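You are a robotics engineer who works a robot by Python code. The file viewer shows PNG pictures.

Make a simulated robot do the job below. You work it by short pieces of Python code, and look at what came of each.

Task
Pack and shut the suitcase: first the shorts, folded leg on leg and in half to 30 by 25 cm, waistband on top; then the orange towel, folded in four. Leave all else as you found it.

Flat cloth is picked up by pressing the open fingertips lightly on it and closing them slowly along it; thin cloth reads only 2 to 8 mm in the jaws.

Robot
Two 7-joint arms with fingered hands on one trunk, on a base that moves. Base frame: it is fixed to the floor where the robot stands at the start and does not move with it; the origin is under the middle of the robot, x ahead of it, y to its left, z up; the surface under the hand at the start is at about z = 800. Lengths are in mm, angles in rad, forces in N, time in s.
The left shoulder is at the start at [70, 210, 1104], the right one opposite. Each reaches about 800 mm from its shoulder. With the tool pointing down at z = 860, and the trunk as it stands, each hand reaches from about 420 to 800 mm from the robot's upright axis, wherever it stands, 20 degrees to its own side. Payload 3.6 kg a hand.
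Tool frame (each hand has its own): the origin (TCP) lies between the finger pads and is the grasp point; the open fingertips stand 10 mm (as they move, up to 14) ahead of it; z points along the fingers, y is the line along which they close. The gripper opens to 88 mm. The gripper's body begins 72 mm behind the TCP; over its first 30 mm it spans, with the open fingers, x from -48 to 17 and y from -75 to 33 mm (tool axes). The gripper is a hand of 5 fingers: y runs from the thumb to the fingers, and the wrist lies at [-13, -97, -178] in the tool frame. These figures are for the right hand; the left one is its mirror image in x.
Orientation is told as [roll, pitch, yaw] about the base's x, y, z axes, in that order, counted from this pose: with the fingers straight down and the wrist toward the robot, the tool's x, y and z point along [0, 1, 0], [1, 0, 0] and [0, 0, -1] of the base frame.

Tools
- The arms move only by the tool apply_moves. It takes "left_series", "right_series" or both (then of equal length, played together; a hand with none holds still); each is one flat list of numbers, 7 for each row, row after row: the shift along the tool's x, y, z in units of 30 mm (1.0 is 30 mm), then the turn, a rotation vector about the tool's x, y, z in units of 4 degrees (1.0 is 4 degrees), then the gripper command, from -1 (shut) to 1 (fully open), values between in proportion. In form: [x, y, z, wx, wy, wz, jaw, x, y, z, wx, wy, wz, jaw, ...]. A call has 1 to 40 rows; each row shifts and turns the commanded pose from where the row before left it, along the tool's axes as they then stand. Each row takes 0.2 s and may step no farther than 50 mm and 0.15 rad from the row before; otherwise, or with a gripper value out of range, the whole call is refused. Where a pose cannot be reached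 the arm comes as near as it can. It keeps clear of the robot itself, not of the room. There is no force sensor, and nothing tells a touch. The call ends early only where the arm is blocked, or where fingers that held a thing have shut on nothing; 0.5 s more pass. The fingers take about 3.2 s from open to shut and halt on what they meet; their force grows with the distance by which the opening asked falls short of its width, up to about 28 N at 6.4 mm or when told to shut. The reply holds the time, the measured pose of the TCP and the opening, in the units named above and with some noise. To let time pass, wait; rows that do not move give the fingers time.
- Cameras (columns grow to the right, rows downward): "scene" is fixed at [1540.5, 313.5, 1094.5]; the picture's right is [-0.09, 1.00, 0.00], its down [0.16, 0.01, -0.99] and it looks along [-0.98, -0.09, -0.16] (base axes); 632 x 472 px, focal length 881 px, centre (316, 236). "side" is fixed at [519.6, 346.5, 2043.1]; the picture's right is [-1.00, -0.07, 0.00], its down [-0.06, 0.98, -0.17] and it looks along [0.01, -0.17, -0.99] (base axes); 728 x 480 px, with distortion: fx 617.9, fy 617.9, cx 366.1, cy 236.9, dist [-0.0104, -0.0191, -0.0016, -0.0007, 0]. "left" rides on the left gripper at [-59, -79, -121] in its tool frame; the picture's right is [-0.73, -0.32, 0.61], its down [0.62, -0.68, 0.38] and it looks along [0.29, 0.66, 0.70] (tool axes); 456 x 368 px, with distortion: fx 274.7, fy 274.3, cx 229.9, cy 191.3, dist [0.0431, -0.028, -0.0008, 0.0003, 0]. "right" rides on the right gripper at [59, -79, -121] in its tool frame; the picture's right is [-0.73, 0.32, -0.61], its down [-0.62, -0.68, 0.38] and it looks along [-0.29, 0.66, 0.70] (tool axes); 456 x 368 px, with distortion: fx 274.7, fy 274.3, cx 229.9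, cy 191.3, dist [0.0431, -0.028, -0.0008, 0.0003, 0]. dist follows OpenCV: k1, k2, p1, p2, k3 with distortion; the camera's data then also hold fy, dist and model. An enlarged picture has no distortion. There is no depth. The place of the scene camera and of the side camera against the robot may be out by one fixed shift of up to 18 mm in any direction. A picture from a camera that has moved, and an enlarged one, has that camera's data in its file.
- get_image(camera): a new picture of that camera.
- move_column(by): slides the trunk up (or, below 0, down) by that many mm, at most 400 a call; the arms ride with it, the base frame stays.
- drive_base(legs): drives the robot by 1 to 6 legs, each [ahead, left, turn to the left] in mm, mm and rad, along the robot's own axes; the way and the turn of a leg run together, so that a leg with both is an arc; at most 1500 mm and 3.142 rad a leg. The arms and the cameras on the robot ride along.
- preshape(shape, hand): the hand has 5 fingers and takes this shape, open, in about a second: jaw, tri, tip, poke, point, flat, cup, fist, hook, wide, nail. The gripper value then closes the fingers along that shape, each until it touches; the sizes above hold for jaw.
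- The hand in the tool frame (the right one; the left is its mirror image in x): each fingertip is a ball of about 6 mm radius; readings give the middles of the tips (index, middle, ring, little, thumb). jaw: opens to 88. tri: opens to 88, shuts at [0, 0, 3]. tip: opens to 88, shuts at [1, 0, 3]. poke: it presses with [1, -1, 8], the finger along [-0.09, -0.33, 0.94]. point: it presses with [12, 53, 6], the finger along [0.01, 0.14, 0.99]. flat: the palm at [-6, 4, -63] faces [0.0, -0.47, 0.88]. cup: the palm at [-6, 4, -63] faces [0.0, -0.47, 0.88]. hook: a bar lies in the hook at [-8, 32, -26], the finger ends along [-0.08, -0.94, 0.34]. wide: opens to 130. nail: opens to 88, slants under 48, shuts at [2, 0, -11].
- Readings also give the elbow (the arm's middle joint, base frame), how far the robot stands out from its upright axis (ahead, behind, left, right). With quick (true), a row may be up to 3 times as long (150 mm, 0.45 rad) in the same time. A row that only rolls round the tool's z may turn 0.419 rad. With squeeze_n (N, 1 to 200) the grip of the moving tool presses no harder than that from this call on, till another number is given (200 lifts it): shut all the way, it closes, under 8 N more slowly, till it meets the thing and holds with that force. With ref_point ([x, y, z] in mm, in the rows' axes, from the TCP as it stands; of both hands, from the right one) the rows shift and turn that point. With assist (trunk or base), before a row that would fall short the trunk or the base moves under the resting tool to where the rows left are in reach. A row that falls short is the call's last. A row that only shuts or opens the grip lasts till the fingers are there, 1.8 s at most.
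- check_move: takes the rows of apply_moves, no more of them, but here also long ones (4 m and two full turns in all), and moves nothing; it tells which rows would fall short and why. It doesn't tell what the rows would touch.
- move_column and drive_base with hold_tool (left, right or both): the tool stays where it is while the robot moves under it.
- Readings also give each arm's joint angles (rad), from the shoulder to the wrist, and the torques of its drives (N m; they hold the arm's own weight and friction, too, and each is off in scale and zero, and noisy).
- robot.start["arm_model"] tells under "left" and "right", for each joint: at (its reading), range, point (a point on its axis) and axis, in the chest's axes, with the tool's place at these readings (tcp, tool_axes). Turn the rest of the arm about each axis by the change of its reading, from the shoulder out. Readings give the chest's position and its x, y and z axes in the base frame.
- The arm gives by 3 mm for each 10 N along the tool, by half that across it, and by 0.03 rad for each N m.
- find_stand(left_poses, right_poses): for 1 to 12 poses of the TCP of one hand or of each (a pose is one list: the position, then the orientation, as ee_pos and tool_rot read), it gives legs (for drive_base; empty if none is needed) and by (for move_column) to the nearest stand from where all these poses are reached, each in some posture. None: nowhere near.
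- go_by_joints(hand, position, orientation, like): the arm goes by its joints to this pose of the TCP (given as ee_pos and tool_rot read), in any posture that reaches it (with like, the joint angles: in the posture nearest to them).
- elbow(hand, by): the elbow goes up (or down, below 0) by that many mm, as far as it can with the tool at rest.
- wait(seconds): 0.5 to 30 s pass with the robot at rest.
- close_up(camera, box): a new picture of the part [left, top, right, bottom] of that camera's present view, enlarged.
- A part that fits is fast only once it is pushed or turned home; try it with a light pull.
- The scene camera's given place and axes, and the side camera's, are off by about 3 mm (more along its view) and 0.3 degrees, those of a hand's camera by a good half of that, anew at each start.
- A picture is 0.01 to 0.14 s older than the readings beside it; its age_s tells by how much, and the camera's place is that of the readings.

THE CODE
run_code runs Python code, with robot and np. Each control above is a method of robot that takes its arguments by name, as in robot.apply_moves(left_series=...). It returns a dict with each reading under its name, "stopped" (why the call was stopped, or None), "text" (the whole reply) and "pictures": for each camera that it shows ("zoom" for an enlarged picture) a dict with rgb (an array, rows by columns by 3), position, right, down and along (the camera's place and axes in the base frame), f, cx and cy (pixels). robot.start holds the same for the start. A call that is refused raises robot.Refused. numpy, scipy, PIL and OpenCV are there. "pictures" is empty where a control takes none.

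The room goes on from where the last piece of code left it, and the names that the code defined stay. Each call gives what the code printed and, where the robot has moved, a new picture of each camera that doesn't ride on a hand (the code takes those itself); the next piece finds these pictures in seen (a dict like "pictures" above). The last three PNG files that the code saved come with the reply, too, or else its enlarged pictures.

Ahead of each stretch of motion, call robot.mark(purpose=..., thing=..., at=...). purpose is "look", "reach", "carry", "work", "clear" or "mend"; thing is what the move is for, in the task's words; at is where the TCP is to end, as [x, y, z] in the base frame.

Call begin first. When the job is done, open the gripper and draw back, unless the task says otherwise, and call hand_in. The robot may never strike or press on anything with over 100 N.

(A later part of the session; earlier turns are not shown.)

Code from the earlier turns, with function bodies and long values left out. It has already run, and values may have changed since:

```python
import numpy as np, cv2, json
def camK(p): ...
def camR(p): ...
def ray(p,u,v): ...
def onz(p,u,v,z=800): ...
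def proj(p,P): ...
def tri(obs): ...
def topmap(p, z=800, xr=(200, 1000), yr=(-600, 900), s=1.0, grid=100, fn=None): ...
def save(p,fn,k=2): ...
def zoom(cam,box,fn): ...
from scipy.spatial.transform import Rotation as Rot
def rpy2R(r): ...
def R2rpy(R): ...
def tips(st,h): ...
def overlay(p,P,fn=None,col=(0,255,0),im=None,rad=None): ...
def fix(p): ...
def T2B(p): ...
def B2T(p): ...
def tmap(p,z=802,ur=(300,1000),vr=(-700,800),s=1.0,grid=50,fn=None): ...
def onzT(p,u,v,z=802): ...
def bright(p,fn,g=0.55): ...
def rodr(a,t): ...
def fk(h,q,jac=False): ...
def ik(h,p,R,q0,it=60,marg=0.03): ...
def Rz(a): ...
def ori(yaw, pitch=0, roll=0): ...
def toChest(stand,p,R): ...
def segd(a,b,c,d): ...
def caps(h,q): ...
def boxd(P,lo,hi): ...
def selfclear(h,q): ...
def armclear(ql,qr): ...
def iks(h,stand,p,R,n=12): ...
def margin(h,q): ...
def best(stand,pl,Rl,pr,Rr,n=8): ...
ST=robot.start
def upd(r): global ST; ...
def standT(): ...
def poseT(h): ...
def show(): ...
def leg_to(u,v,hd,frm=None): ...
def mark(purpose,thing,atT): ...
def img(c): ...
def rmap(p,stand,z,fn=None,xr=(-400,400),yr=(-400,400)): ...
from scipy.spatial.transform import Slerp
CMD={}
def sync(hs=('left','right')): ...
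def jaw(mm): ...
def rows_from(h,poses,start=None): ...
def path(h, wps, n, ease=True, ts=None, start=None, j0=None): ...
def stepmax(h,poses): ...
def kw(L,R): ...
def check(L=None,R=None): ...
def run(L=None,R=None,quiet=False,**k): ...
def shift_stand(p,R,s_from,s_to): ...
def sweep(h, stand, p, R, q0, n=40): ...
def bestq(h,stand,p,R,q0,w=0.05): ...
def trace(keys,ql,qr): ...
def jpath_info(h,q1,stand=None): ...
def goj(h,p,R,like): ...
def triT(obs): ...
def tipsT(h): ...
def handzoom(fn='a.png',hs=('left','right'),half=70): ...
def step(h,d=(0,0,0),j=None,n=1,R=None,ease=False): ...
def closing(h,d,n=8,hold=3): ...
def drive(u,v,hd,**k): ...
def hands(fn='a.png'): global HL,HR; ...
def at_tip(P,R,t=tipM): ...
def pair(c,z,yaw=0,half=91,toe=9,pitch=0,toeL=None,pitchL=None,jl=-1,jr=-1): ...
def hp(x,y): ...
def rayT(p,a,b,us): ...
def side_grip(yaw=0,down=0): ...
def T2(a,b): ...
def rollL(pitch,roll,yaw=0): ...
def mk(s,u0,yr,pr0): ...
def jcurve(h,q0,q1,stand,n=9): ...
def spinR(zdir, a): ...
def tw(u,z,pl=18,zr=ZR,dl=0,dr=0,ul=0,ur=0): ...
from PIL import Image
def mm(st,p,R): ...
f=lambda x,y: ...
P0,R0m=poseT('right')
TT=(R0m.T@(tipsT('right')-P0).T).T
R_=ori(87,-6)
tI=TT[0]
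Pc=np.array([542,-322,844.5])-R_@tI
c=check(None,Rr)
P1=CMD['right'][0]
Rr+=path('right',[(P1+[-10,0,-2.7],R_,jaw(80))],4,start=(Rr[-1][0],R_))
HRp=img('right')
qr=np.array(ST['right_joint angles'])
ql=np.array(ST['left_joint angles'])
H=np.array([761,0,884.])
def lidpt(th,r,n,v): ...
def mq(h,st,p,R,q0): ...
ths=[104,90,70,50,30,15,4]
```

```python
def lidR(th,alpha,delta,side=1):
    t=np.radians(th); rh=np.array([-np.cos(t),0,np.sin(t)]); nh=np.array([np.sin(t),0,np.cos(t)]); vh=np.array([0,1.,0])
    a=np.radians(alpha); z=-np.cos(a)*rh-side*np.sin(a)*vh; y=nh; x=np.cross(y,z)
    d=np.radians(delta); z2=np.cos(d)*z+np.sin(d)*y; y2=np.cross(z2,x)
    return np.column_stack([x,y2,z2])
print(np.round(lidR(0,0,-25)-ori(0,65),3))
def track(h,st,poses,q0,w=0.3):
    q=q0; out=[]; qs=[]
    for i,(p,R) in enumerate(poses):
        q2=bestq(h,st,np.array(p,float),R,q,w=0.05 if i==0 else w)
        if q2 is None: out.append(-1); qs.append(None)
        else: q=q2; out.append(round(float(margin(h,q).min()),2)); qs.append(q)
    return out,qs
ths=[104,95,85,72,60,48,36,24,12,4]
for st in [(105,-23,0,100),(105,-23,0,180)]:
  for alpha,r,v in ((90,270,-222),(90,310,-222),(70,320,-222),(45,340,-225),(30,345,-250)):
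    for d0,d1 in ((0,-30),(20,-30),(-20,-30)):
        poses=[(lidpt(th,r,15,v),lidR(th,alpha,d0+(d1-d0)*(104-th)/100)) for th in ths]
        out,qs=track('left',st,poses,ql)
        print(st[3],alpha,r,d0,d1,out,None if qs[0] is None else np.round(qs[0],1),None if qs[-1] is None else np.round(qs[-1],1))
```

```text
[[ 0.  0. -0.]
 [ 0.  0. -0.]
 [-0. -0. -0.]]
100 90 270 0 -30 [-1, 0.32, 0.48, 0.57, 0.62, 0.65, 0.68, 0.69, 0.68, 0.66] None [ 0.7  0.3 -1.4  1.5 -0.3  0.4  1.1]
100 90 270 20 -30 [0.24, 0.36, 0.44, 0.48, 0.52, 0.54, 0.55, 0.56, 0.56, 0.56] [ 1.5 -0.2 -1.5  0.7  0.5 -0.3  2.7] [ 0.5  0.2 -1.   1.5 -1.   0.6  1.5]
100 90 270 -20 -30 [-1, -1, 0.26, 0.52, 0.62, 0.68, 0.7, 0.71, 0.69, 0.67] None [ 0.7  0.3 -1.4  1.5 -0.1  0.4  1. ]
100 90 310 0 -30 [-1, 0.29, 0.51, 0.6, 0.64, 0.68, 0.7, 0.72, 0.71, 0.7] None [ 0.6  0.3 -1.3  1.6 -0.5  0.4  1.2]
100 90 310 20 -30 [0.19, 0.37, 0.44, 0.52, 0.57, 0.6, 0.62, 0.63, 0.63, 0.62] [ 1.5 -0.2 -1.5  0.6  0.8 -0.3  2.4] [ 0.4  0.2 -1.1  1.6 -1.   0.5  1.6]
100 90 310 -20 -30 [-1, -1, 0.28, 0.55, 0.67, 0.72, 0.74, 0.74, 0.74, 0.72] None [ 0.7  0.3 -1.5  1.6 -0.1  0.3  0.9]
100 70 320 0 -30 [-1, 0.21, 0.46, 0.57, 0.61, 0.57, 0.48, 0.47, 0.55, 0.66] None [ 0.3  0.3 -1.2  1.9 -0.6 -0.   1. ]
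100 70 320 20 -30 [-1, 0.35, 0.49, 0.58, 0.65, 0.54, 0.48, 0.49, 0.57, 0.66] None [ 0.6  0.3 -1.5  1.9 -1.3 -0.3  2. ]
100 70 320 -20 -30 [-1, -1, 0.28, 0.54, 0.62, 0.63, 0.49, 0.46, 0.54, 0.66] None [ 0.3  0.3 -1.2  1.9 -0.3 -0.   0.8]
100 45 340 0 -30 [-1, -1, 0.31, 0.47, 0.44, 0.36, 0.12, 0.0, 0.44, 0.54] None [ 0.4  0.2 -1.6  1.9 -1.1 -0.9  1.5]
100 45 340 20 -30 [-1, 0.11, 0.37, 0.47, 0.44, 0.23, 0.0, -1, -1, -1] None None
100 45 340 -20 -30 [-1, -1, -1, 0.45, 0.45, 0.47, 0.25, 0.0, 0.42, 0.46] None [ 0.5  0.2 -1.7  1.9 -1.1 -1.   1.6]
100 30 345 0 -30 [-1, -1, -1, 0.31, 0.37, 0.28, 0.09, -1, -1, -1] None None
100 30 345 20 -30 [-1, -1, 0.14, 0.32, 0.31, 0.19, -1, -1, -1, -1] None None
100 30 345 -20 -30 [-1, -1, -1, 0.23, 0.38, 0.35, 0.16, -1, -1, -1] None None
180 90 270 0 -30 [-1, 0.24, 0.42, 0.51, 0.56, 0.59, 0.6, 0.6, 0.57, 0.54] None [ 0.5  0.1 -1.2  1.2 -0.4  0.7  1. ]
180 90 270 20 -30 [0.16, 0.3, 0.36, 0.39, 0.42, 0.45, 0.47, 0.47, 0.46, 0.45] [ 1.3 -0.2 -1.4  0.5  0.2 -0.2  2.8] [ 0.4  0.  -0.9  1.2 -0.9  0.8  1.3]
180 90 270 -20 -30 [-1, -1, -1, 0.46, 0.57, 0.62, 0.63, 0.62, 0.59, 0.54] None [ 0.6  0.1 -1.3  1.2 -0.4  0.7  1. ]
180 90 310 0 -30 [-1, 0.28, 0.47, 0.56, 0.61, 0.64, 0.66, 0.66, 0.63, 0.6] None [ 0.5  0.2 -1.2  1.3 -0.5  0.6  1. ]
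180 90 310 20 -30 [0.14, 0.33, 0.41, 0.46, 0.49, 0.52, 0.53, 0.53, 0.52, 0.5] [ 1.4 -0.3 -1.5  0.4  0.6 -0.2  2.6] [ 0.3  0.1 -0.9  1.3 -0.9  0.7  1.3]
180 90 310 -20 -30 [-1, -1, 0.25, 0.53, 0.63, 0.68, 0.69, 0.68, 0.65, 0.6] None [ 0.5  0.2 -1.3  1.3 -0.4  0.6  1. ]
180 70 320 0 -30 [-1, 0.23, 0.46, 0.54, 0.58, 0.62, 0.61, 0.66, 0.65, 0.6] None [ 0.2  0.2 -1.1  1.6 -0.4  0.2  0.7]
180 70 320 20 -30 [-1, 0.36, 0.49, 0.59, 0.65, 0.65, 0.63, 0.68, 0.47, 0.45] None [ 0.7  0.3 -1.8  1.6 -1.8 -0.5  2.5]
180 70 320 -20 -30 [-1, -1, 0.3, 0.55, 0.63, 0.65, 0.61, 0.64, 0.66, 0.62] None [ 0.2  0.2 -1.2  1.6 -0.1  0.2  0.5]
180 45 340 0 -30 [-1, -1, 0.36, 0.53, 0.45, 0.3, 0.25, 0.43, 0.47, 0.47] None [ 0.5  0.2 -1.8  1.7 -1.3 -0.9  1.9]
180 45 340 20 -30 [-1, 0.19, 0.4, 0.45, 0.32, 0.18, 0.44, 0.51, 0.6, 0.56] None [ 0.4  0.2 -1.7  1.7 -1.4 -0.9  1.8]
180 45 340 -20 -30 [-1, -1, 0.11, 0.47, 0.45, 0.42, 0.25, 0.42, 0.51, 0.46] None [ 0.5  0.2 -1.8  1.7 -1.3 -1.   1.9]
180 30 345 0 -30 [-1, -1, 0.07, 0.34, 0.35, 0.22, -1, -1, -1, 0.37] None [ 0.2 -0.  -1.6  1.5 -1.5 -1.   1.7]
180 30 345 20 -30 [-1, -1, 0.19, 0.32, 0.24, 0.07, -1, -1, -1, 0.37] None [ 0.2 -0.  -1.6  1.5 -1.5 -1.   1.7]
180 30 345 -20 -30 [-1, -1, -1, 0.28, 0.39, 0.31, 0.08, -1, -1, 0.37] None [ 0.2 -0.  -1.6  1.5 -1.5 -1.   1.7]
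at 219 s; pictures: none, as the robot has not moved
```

```python
st=tuple(standT())
for p_,R2 in [((305,-350,930),ori(65,0)),((300,-370,900),ori(65,0)),((305,-380,930),ori(50,-5)),((305,-330,900),ori(80,0))]:
    q,m=mq('right',st,p_,R2,qr); print(p_,m,None if q is None else np.round(q,1), None if q is None else selfclear('right',q))
pz=zoom('side',[120,0,280,125],'z.png')
pre=lidpt(103.5,300,15,-120); Rpre=lidR(103.5,90,15); print(pre)
Ll=path('left',[(np.array([680,40,1020.]),Slerp([0,1],Rot.from_matrix([CMD['left'][1],Rpre]))(0.45).as_matrix(),jaw(75)),(pre,Rpre,jaw(80))],20)
Rr=path('right',[(np.array([524,-366,885.]),ori(86,-5),jaw(80)),(np.array([480,-366,945.]),ori(81,-4),jaw(80)),(np.array([380,-366,950.]),ori(72,-2),jaw(80)),(np.array([300,-368,920.]),ori(65,0),jaw(80))],20)
c=check(Ll,Rr)
```

```text
(305, -350, 930) 0.04 [ 1.2  2.2 -1.8  2.5  2.  -0.7 -1.2] 177.69525785801935
(300, -370, 900) 0.14 [ 1.3  2.2 -2.   2.4  2.  -0.7 -1.4] 202.95770162161057
(305, -380, 930) 0.03 [ 1.2  2.3 -1.8  2.5  1.8 -0.7 -0.9] 201.509854914309
(305, -330, 900) 0.08 [ 1.3  2.  -1.9  2.4  1.9 -0.8 -1.4] 167.8201971506647
[ 845.61915796 -120.         1172.20929566]
left 20 max step [29.536  0.104]
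right 20 max step [20.179  0.03 ]
every row is in reach
left fingertips at the last pose, as now bent (base frame): [[892.0, 10.0, 1168.0], [888.0, 9.0, 1153.0], [886.0, 11.0, 1141.0], [877.0, 24.0, 1129.0], [817.0, -21.0, 1182.0]]
right fingertips at the last pose, as now bent (base frame): [[356.0, -278.0, 917.0], [370.0, -281.0, 916.0], [383.0, -285.0, 920.0], [395.0, -291.0, 934.0], [334.0, -366.0, 918.0]]
at 219 s; pictures: scene, side, z.png
```

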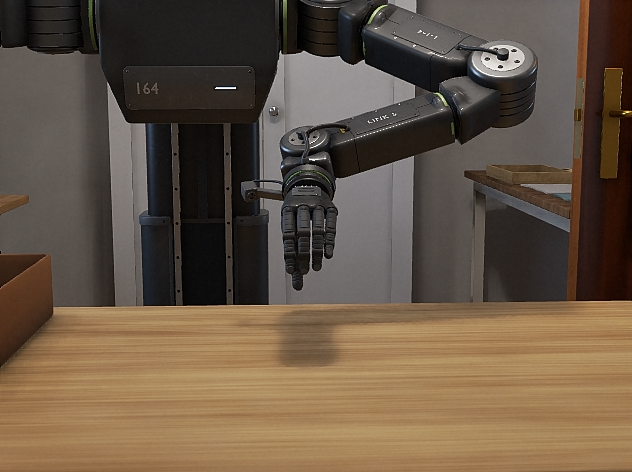

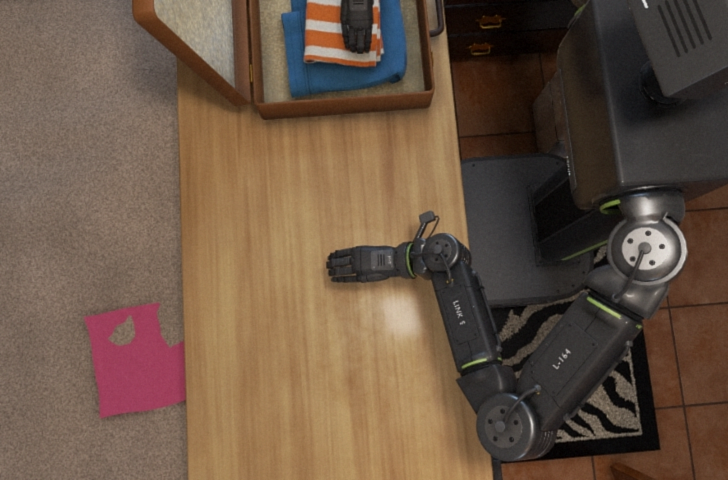

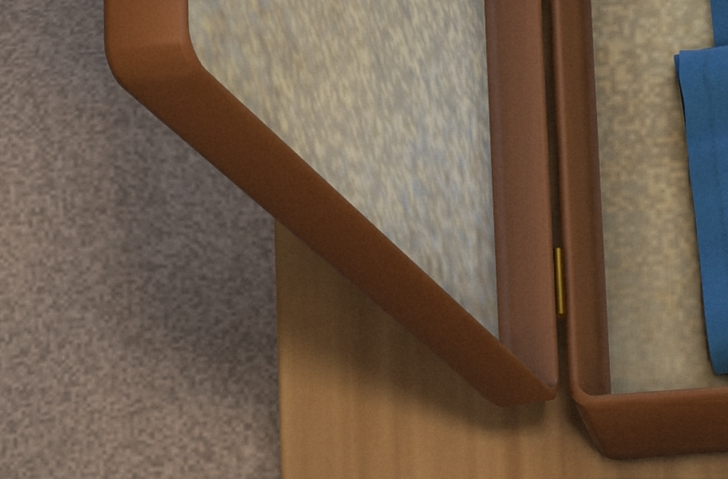

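```python
Rr=path('right',[(np.array([524,-366,885.]),ori(86,-5),jaw(80)),(np.array([480,-368,940.]),ori(81,-4),jaw(80)),(np.array([385,-378,942.]),ori(72,-2),jaw(80)),(np.array([298,-388,900.]),ori(65,0),jaw(80))],20)
c=check(Ll,Rr)
mark('reach','suitcase lid (its left edge)',pre)
if 'fall short' not in c['text']:
    run(Ll,Rr)
    hands('a.png')
```

```text
left 20 max step [29.536  0.104]
right 20 max step [20.506  0.032]
every row is in reach
left fingertips at the last pose, as now bent (base frame): [[892.0, 10.0, 1168.0], [888.0, 9.0, 1153.0], [886.0, 11.0, 1141.0], [877.0, 24.0, 1129.0], [817.0, -21.0, 1182.0]]
right fingertips at the last pose, as now bent (base frame): [[357.0, -298.0, 897.0], [371.0, -301.0, 896.0], [384.0, -305.0, 900.0], [396.0, -311.0, 914.0], [335.0, -386.0, 898.0]]
left off [-0.5  0.1 -0.1] [ 0.   0.2 -0.2]
right off [-0.3  1.1  0.5] [ 0.  -0.   0.1]
t 223.3 stand [105.1 -23.3   0.  102.6] stopped None
left [ 845.1 -119.9 1172.1] rpy [-86.4  13.2  15.2] open 78.5 q [ 1.4   0.18 -1.28  1.01  0.96 -0.32  2.05] el [ 480.  213. 1161.]
right [ 297.7 -386.9  900.5] rpy [ 0.   0.  65.1] open 81.0 q [ 1.6   2.27 -2.11  2.32  1.86 -0.95 -1.34] el [  -3. -485. 1187.]
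at 223 s; pictures: scene, side, a.png
```

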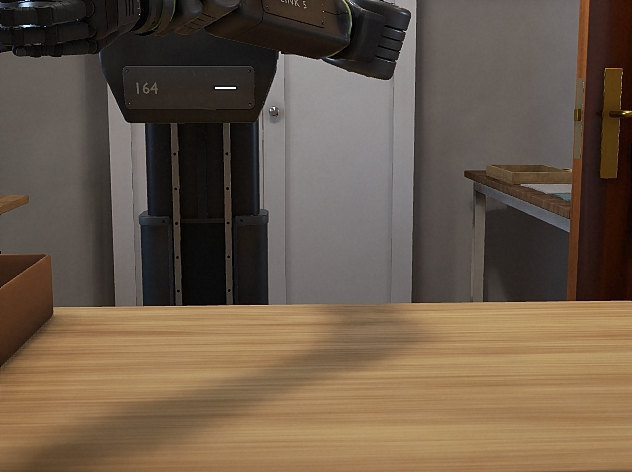

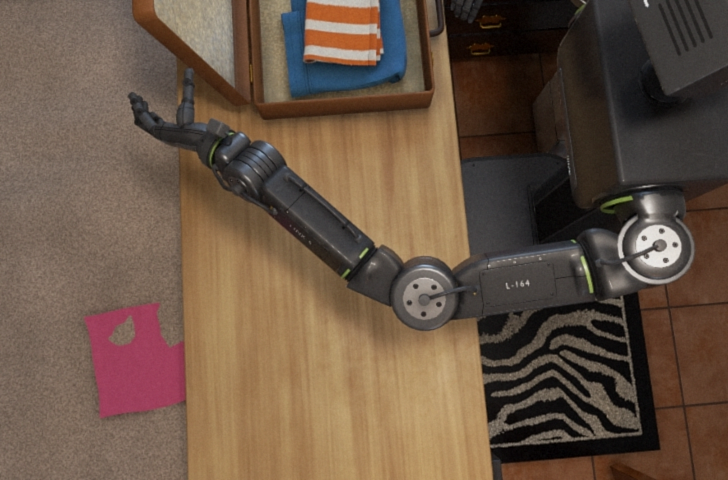

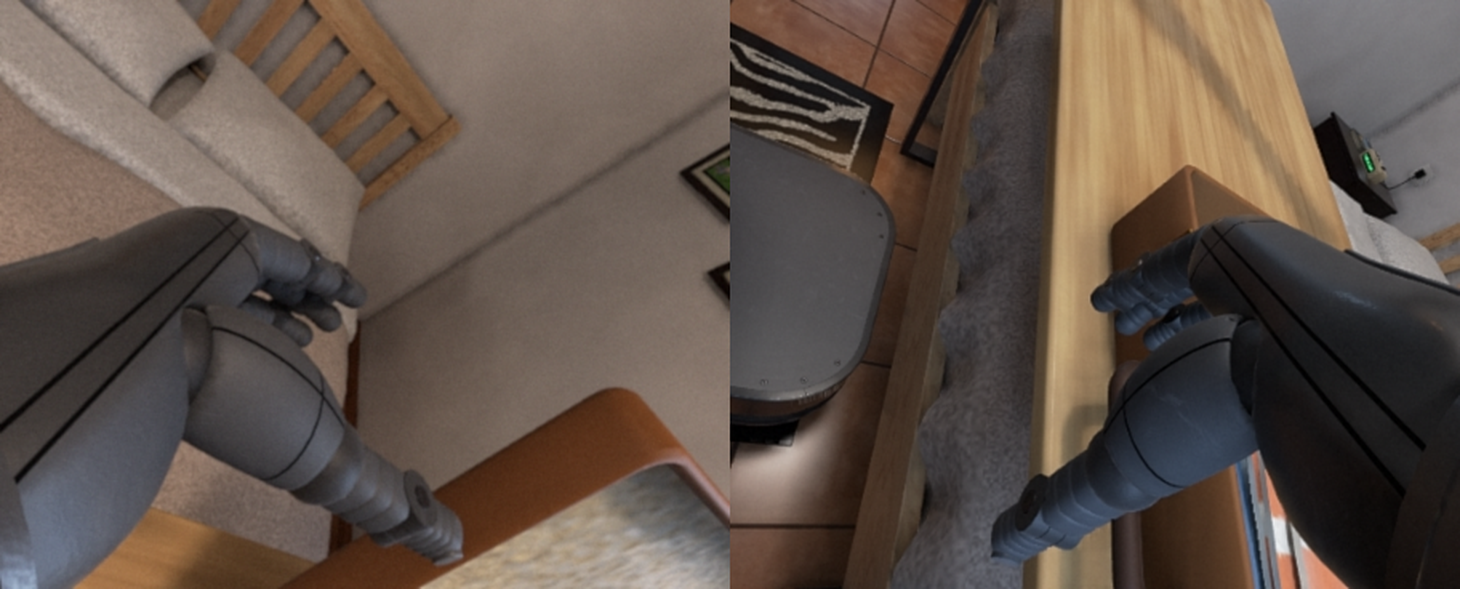

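```python
pl=zoom('left',[160,215,456,368],'zl.png')
pz=zoom('side',[120,0,280,125],'z.png')
```

```text
at 223 s; pictures: zl.png, z.png
```

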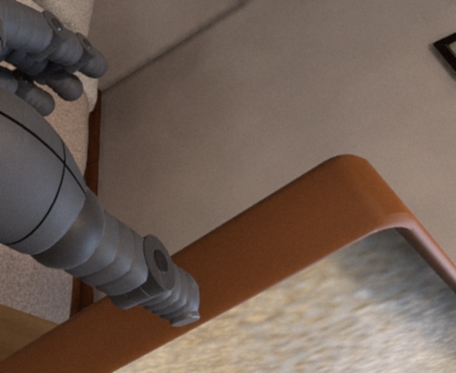

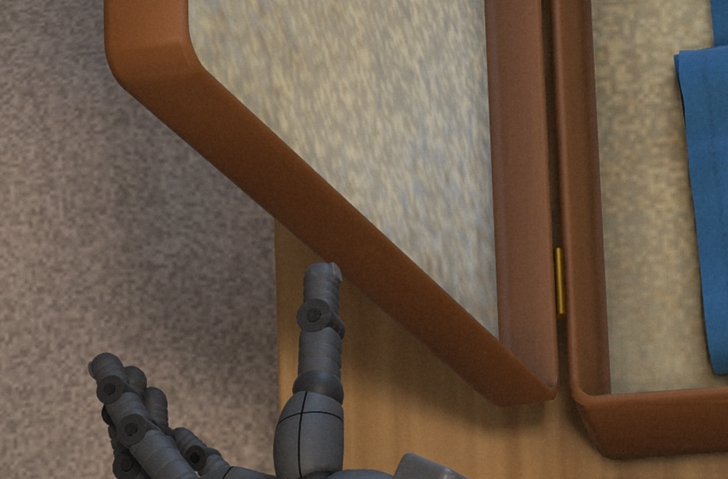

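```python
def oray(p,x,y):
    p=fix(p); return B2T(p['position']),B2T(ray(p,x,y))
def plane(p,a,b):
    o,r1=oray(p,*a); _,r2=oray(p,*b); n=np.cross(r1,r2); n/=np.linalg.norm(n); return n,n@o
def edge(A,B,zs):
    return np.array([np.linalg.solve(np.array([A[0],B[0],[0,0,1]]),[A[1],B[1],z]) for z in zs])
E1=edge(plane(pz,(125,88),(495,402)),plane(pl,(0,359),(330,159)),[900,1050,1200]); print('outer',np.round(E1,1))
E2=edge(plane(pz,(207,71),(499,339)),plane(pl,(116,372),(365,236)),[900,1050,1200]); print('rim',np.round(E2,1))
for E in (E1,E2): print(np.degrees(np.arctan2(E[2,2]-E[0,2],-(E[2,0]-E[0,0]))))
def onv(p,x,y,v):
    o,r=oray(p,x,y); return np.round(o+r*(v-o[1])/r[1],1)
for v in (-200,-206):
    print(v,[onv(pz,x,y,v) for x,y in [(125,88),(207,71),(495,402),(553,396),(583,402)]],[onv(pl,x,y,v) for x,y in [(330,159),(365,236),(0,359),(116,372)]])
print('corner',triT([(pz,113,72),(pl,352,155)]),triT([(pz,194,55),(pl,393,227)]))
print('hinge',onzT(pz,560,280,884))
print('thumb',triT([(pz,322,272),(pl,187,314)]),tipsT('left'))
```

```text
outer [[ 801.7 -204.3  900. ]
 [ 828.7 -198.1 1050. ]
 [ 855.7 -191.9 1200. ]]
rim [[ 755.6 -192.3  900. ]
 [ 789.4 -193.3 1050. ]
 [ 823.3 -194.3 1200. ]]
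100.21277642520764
102.73138630343728
-200 [array([ 868. , -200. , 1218.9]), array([ 834.5, -200. , 1226.9]), array([ 796.4, -200. ,  895.5]), array([ 766.1, -200. ,  898.1]), array([ 752.6, -200. ,  887.6])] [array([ 865.6, -200. , 1221.7]), array([ 831. , -200. , 1222.4]), array([ 821.3, -200. , 1008.1]), array([ 803.6, -200. , 1099.6])]
-206 [array([ 871.7, -206. , 1208.6]), array([ 837.7, -206. , 1216.7]), array([ 799.2, -206. ,  881.1]), array([ 768.6, -206. ,  883.8]), array([ 754.8, -206. ,  873.2])] [array([ 869.3, -206. , 1220.6]), array([ 833.5, -206. , 1221.3]), array([ 823.5, -206. ,  999.7]), array([ 805.2, -206. , 1094.3])]
corner (array([ 866.8, -201.3, 1230. ]), [array([ 4.4, -2.7]), array([-2.4, -4.3])]) (array([ 835.6, -204.7, 1231.8]), [array([ 5.4, -2.1]), array([-2.7, -5.9])])
hinge [ 762.3 -269.6  884. ]
thumb (array([ 802.4, -140.4, 1179.6]), [array([ 9.7, -2.4]), array([ -1.9, -14.6])]) [[ 889.9 -110.9 1165.9]
 [ 886.2 -111.1 1152.8]
 [ 883.  -108.6 1138.1]
 [ 874.9  -95.1 1127.7]
 [ 801.6 -134.4 1182.5]]
at 223 s; pictures: none, as the robot has not moved
```

```python
H=np.array([762,0,884.]); TH0=102.2; RG=300
def dl(th): return np.interp(th,[0,30,70,102.2],[-20,-17,2,17])
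def lidpose(th,w=50,vin=-224):
    d=dl(th); R=lidR(th,90,d)
    # keep the shallower of thumb/fingers 'vin' deep
    v=vin-(w/2+6)*abs(np.sin(np.radians(d)))*0.6
    return lidpt(th,RG,17,v),R,jaw(w)
P,R,_=lidpose(TH0); print(P)
Ll=path('left',[(np.array([P[0]+1,-185,P[2]]),R,jaw(72)),(P,R,jaw(58))],8)
Ll+=[(P,R,jaw(50))]
Ll2=[lidpose(t) for t in TH0-(TH0-90)*np.array([0.08,0.24,0.45,0.67,0.87,1.0])]
c=check(Ll+Ll2,None)
```

```text
[ 842.01350914 -229.43811371 1173.63224675]
left 15 max step [17.217  0.052]
every row is in reach
left fingertips at the last pose, as now bent (base frame): [[847.0, -106.0, 1189.0], [846.0, -106.0, 1174.0], [846.0, -103.0, 1160.0], [839.0, -91.0, 1148.0], [759.0, -136.0, 1184.0]]
at 223 s; pictures: scene, side
```

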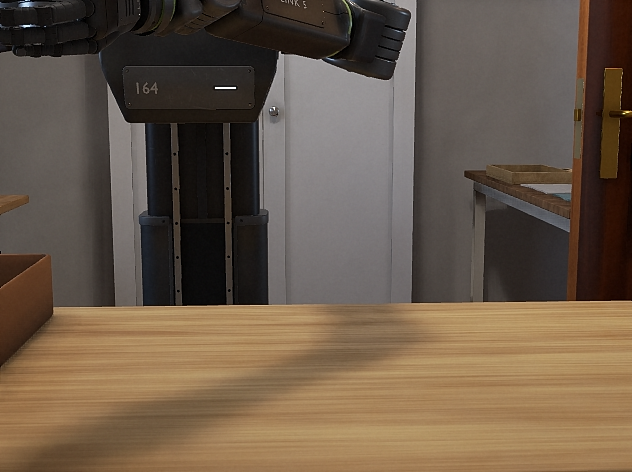

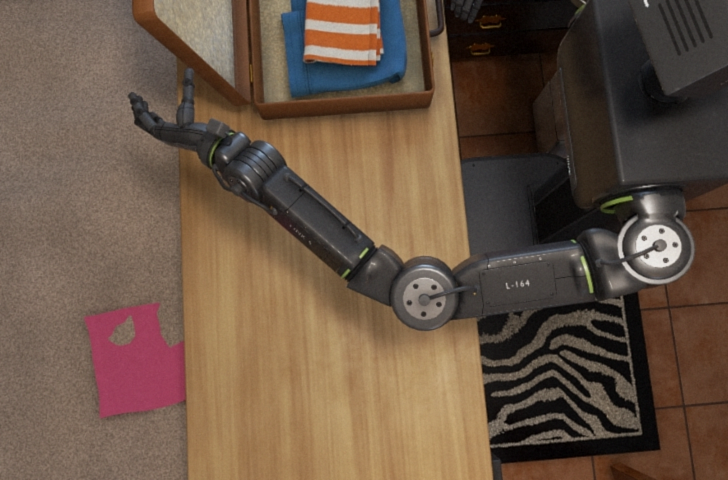

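```python
mark('reach','suitcase lid (its left edge)',P)
run(Ll,None)
print(tipsT('left'))
p1=zoom('side',[120,0,300,135],'z.png')
HLp=img('left'); Image.fromarray(HLp['rgb']).resize((912,736),Image.LANCZOS).save('l.png')
```

```text
left off [ 0.7 -0.2 -0.3] [ 0.2 -0.  -0.3]
t 226.3 stand [105.1 -23.3   0.   99.8] stopped None
left [ 842.7 -229.6 1173.3] rpy [-86.2  11.6  17.1] open 51.8 q [ 1.49 -0.18 -1.41  0.62  0.76 -0.26  2.33] el [ 473.  102. 1183.]
right [ 298.1 -387.   900.5] rpy [ 0.   0.  65.1] open 81.0 q [ 1.59  2.27 -2.1   2.33  1.86 -0.96 -1.34] el [  -5. -485. 1185.]
[[ 873.7 -224.3 1172. ]
 [ 870.1 -223.3 1156.8]
 [ 867.1 -220.6 1144.7]
 [ 862.5 -211.4 1133.4]
 [ 813.6 -241.7 1179. ]]
at 226 s; pictures: scene, side, z.png, l.png
```

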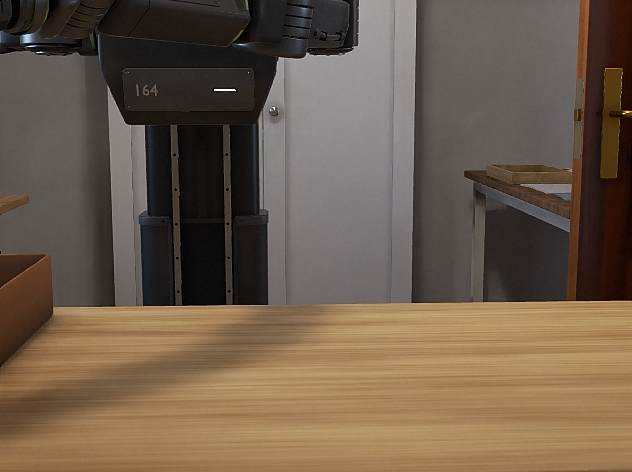

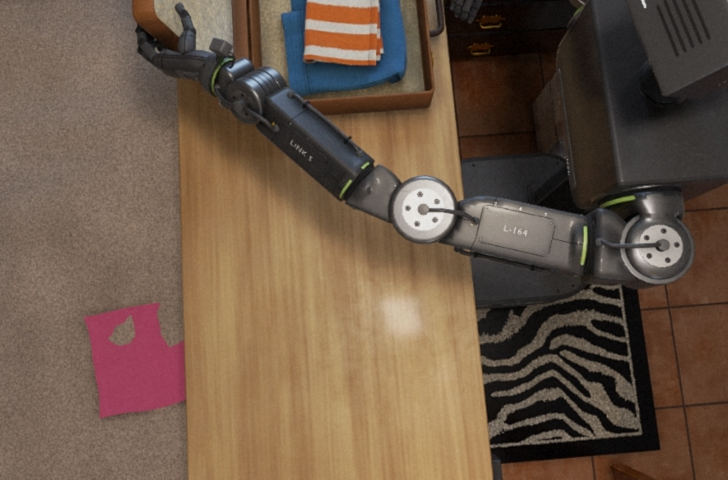

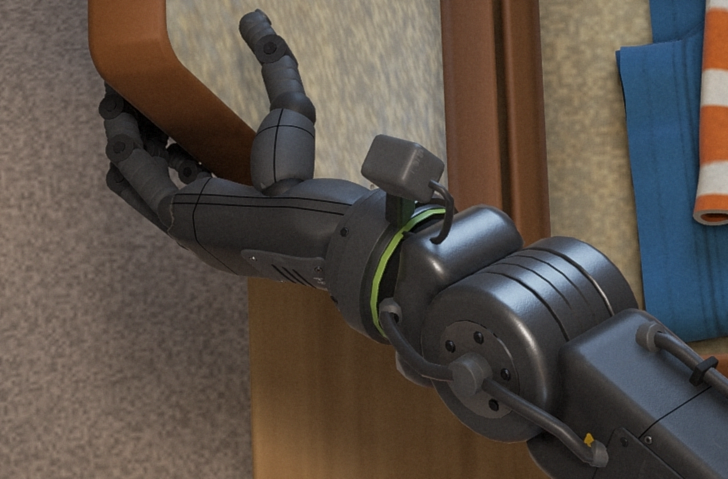

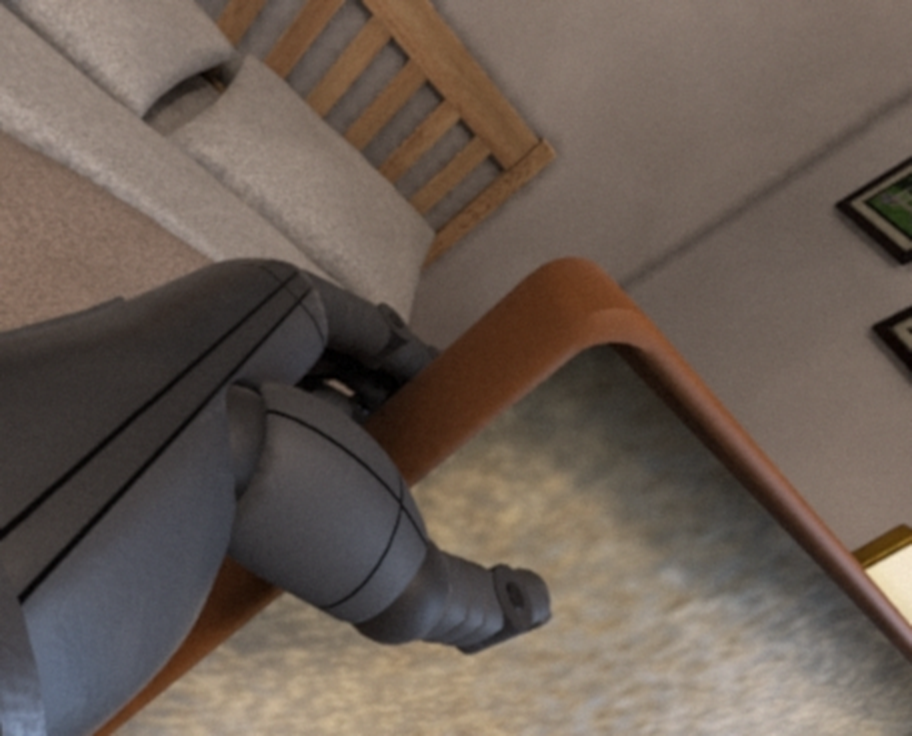

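```python
mark('work','suitcase lid (swing it shut)',lidpose(4)[0])
run(Ll2,None)
print(tipsT('left')); print(np.round(ST['left_joint torques'],1))
p1=zoom('side',[120,0,300,135],'z.png')
HLp=img('left'); Image.fromarray(HLp['rgb']).resize((912,736),Image.LANCZOS).save('l.png')
```

```text
left off [-0.  -0.3 -0.3] [ 0.2 -0.1  0.2]
t 228.1 stand [105.  -23.3   0.  100. ] stopped None
left [ 779.  -227.9 1183.7] rpy [-89.8  -0.2  11.5] open 51.8 q [ 1.26  0.   -1.18  1.12  0.13 -0.35  2.52] el [ 471.  160. 1121.]
right [ 297.9 -387.   900.5] rpy [ 0.   0.  65.1] open 81.0 q [ 1.59  2.27 -2.1   2.33  1.86 -0.96 -1.34] el [  -4. -485. 1185.]
[[ 809.9 -225.4 1189. ]
 [ 809.7 -224.4 1173.4]
 [ 809.5 -221.7 1160.9]
 [ 808.1 -211.1 1148. ]
 [ 748.3 -237.2 1183.1]]
[14.2 -3.2  4.5  2.7 -0.1  0.4  0. ]
at 228 s; pictures: scene, side, z.png, l.png
```

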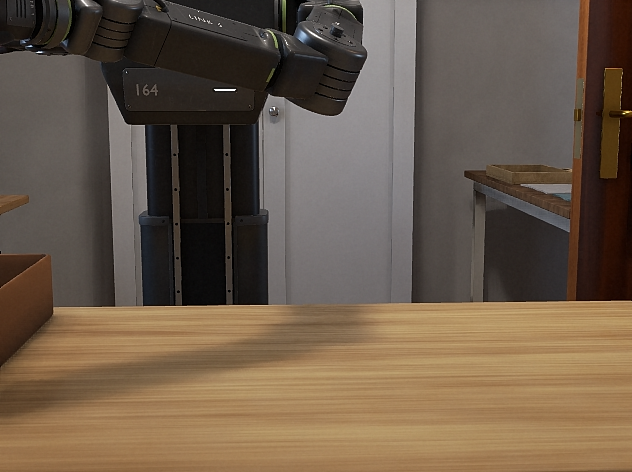

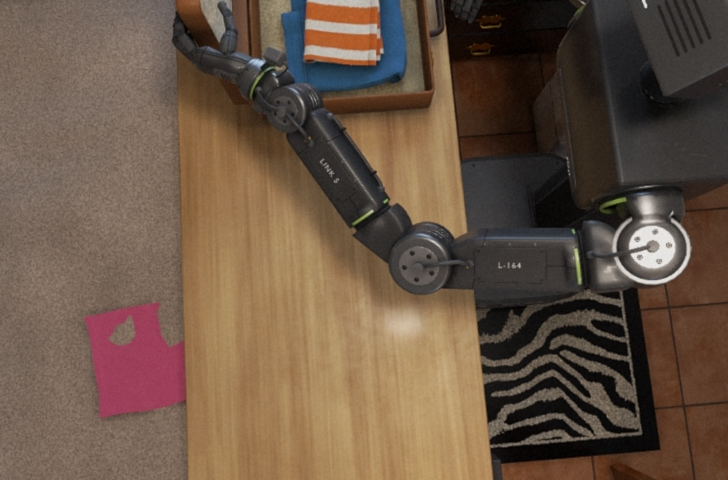

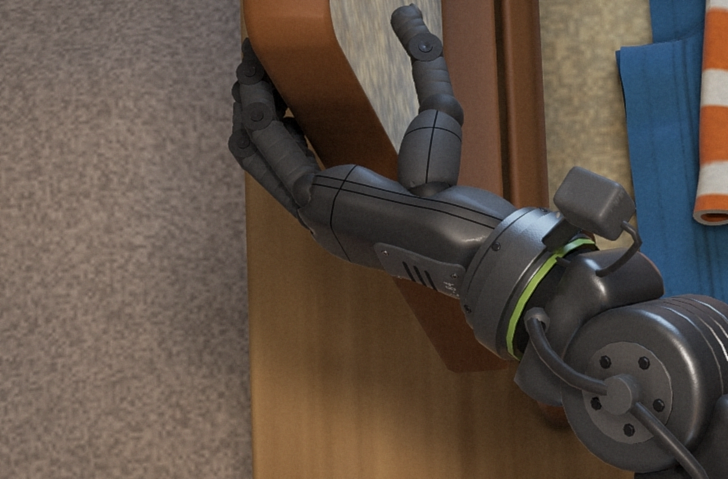

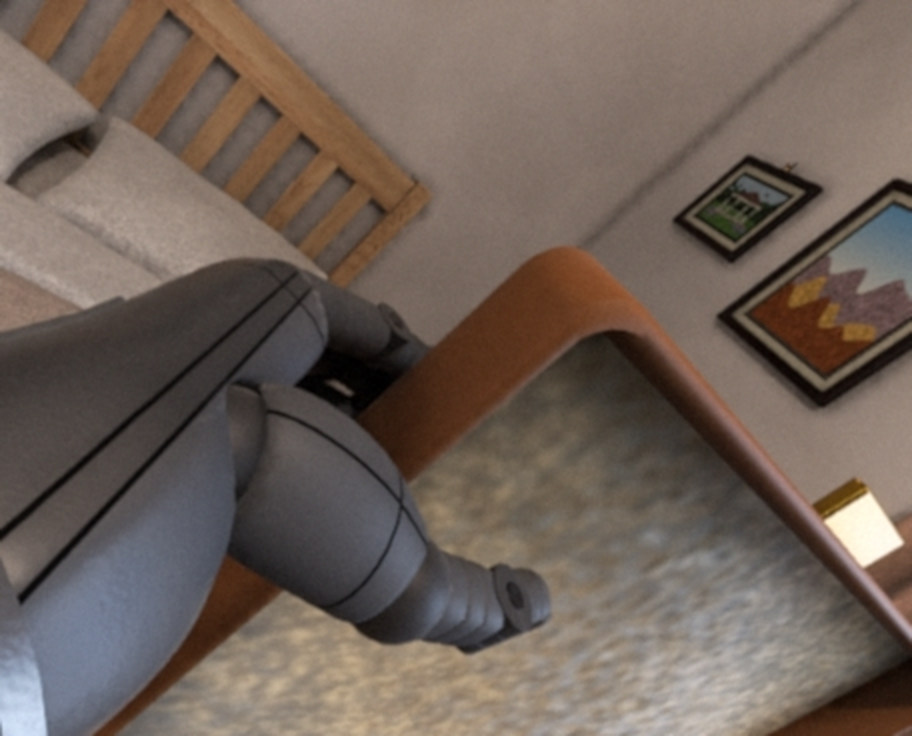

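```python
n=24; s=np.arange(1,n+1)/n; s=0.5*s+0.5*(3*s**2-2*s**3)
Ll=[lidpose(90-(90-13)*x) for x in s]
c=check(Ll,None)
if 'fall short' not in c['text']:
    run(Ll,None)
    print(tipsT('left')); print(np.round(ST['left_joint torques'],1))
    p1=zoom('side',[300,0,480,160],'z.png')
    hands('a.png')
    p2=zoom('scene',[0,130,200,340],'z2.png')
```

```text
left 24 max step [21.008  0.077]
every row is in reach
left fingertips at the last pose, as now bent (base frame): [[503.0, -176.0, 997.0], [518.0, -173.0, 994.0], [530.0, -168.0, 992.0], [542.0, -158.0, 993.0], [492.0, -156.0, 938.0]]
left off [-1.6  0.1  0.1] [-0.3 -0.  -0.2]
t 233.3 stand [105.1 -23.3   0.  100.7] stopped None
left [ 471.9 -229.8  968.1] rpy [-36.1 -67.6 -56.3] open 50.8 q [ 0.34  0.13 -0.94  1.58 -0.8   0.58  1.51] el [295. 201. 921.]
right [ 297.9 -387.1  900.5] rpy [ 0.   0.  65.1] open 81.0 q [ 1.6   2.27 -2.1   2.33  1.86 -0.95 -1.34] el [  -3. -486. 1185.]
[[ 473.  -243.1  996.6]
 [ 488.3 -242.2  993.4]
 [ 500.8 -239.9  991.7]
 [ 515.  -230.9  992.9]
 [ 465.4 -222.6  937.6]]
[ 8.1 -5.6  2.6  5.2  0.6  0.2  0.1]
at 233 s; pictures: scene, side, z.png, a.png, z2.png
```

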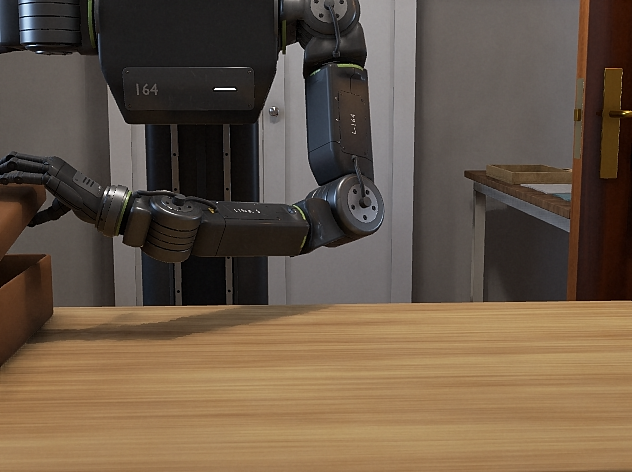

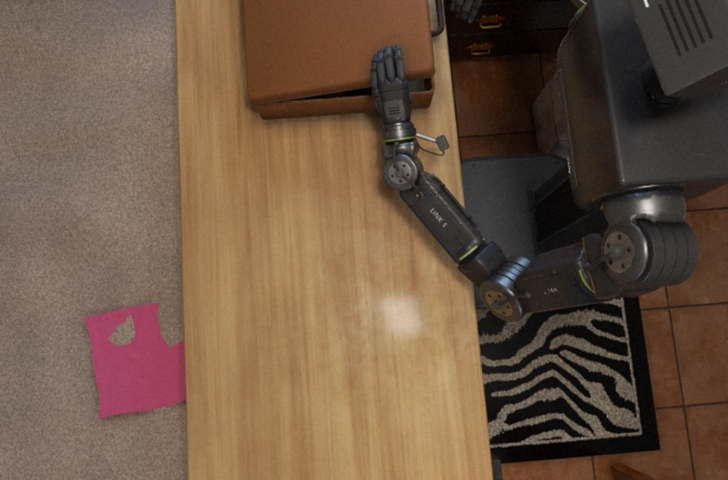

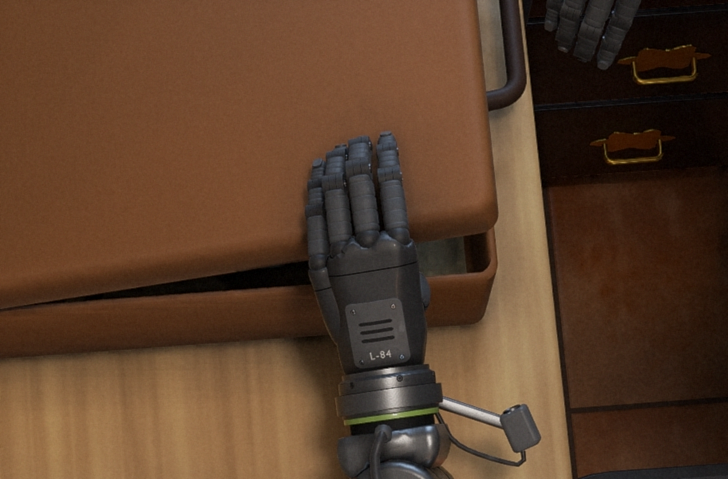

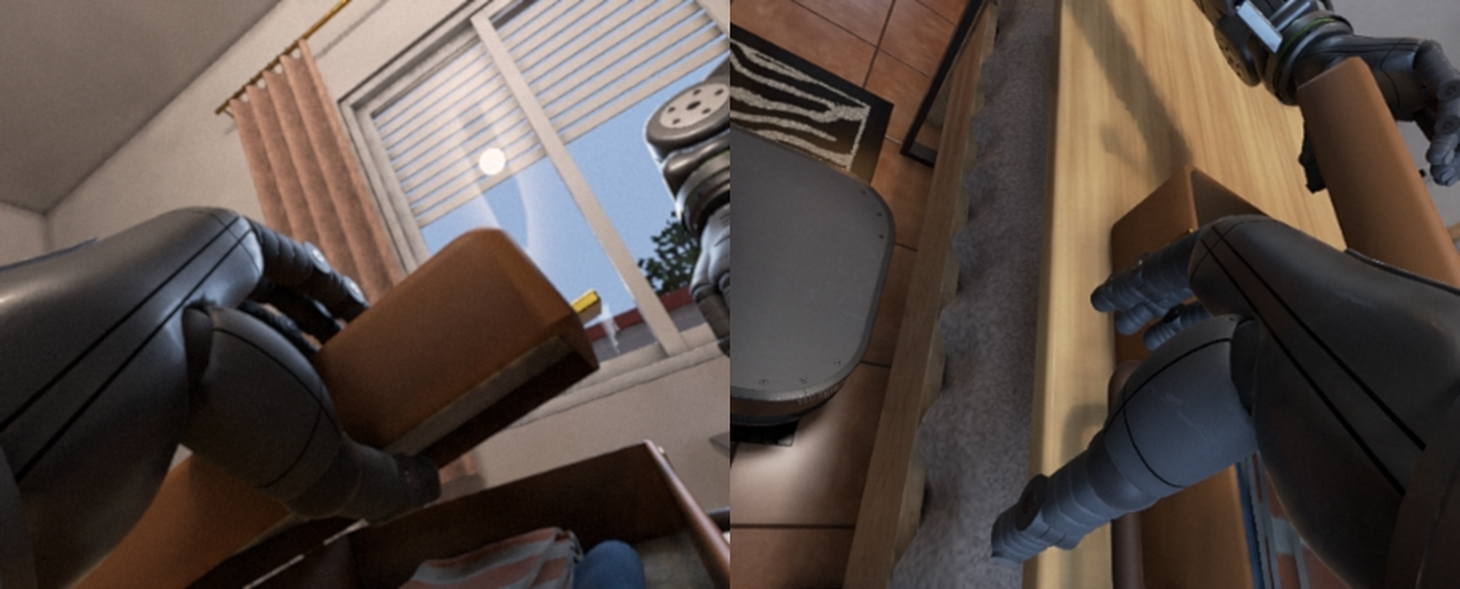

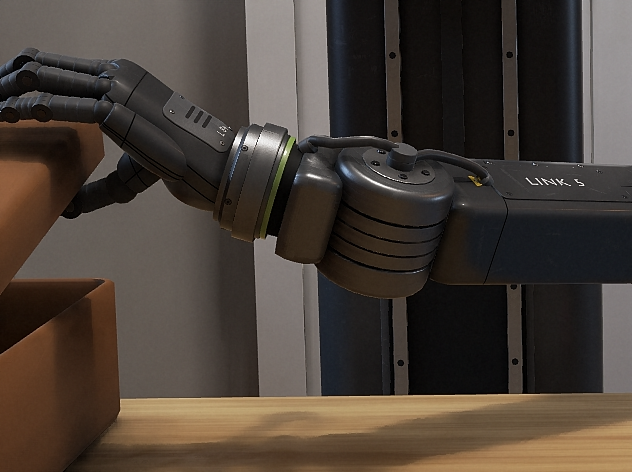

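```python
pr=zoom('right',[250,0,456,166],'zr.png')
pl=zoom('left',[190,130,440,332],'zl.png')
p2=zoom('scene',[0,170,120,290],'z2.png')
```

```text
at 233 s; pictures: zr.png, zl.png, z2.png
```

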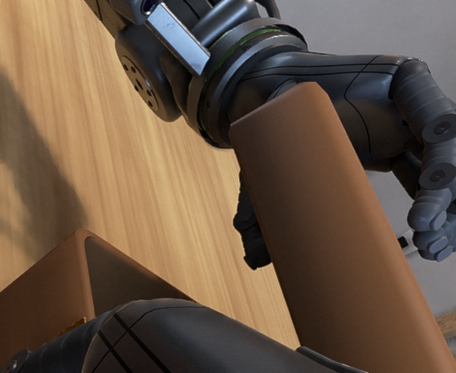

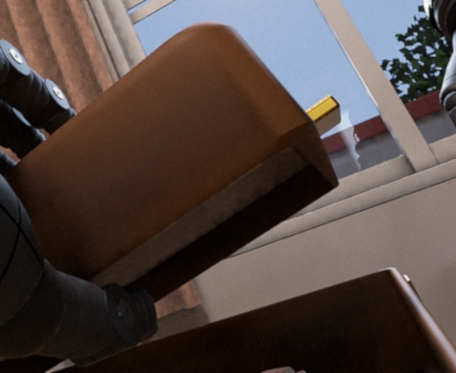

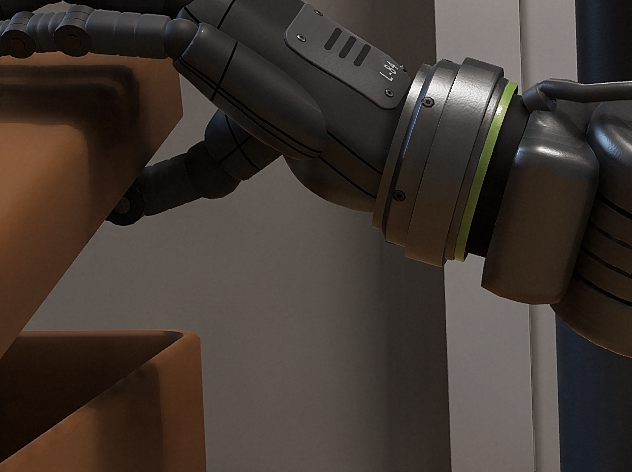

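```python
print(triT([(pr,82,229),(p1,493,277)]))
print(triT([(pr,82,229),(p2,195,333)]))
print('IP bottom',np.round(rayT(p2,124,226,[466,472]),1),'IP centre',np.round(rayT(p2,124,207,[466,472]),1))
print('corner',np.round(rayT(p2,197,335,[400,405,410]),1))
print('wall side',np.round(rayT(p2,203,400,[405]),1))
print('rim line',[onv(p2,x,y,-203) for x,y in [(160,353),(100,395),(0,465)]])
print('lid rim line',[onv(p2,x,y,-203) for x,y in [(181,118),(110,213),(0,357)]])
print('thumb tip', triT([(pr,256,263),(pl,148,318)]))
```

```text
(array([ 402.1, -202.1,  882.6]), [array([1.4, 1.6]), array([1.4, 0.9])])
(array([ 401.2, -200.8,  882.9]), [array([ 0.4, -1.6]), array([-1.5,  1.5])])
IP bottom [[ 466.  -204.2  930. ]
 [ 472.  -202.6  930.9]] IP centre [[ 466.  -203.9  936.1]
 [ 472.  -202.3  936.9]]
corner [[ 400.  -199.9  882.6]
 [ 405.  -198.6  883.6]
 [ 410.  -197.3  884.5]]
wall side [[ 405.  -197.7  861.2]]
rim line [array([ 435.8, -203. ,  883.2]), array([ 506.7, -203. ,  883.5]), array([ 607.2, -203. ,  883.8])]
lid rim line [array([ 394.9, -203. ,  956. ]), array([ 485.4, -203. ,  937. ]), array([ 601.7, -203. ,  913.4])]
thumb tip (array([ 465.1, -226.4,  934.2]), [array([ 3.3, -1.4]), array([3.6, 5. ])])
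at 233 s; pictures: none, as the robot has not moved
```

```python
P0,R0m=poseT('left'); tT=R0m.T@(tipsT('left')[4]-P0); print(tT)
def thp(p,th,d=-20): 
    R=lidR(th,90,d); return (np.array(p,float)-R@tT,R,jaw(50))
Ll=path('left',[thp((464.5,-222.6,893.5),4.3)],8)
st_=(Ll[-1][0],Ll[-1][1])
Ll+=path('left',[thp((464.5,-206,891.3),3),thp((464.5,-199,887.8),1.5),thp((464.5,-193,885),0.5),thp((464.5,-182,884.5),0)],13,ease=False,ts=[4/13,7.5/13,11/13,1],start=st_)
mark('work','suitcase lid (let it settle on the rim)',Ll[-1][0])
c=check(Ll,None)
if 'fall short' not in c['text']:
    run(Ll,None)
    print(tipsT('left'))
    p1=zoom('side',[230,0,480,165],'z.png')
    hands('a.png')
    p2=zoom('scene',[0,190,160,350],'z2.png')
```

```text
[  0.4851309  -31.86603339   3.01367038]
left 21 max step [6.952 0.024]
every row is in reach
left fingertips at the last pose, as now bent (base frame): [[482.0, -139.0, 944.0], [497.0, -136.0, 944.0], [509.0, -132.0, 945.0], [521.0, -121.0, 950.0], [484.0, -116.0, 885.0]]
left off [-1.1  0.9  3.4] [-0.2  0.   0. ]
t 238.0 stand [105.  -23.2   0.  101.2] stopped None
left [ 462.9 -189.1  918.9] rpy [ -0.1 -70.2 -89.9] open 51.5 q [ 0.25  0.18 -0.85  1.52 -0.82  0.8   1.24] el [271. 219. 914.]
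right [ 297.5 -386.5  900.7] rpy [ 0.   0.  65.1] open 81.0 q [ 1.6   2.27 -2.11  2.32  1.86 -0.95 -1.34] el [  -3. -486. 1186.]
[[ 457.7 -203.   946.6]
 [ 473.3 -202.1  947. ]
 [ 485.8 -199.8  948.1]
 [ 499.3 -190.8  952.7]
 [ 461.8 -180.8  891.2]]
at 238 s; pictures: scene, side, z.png, a.png, z2.png
```

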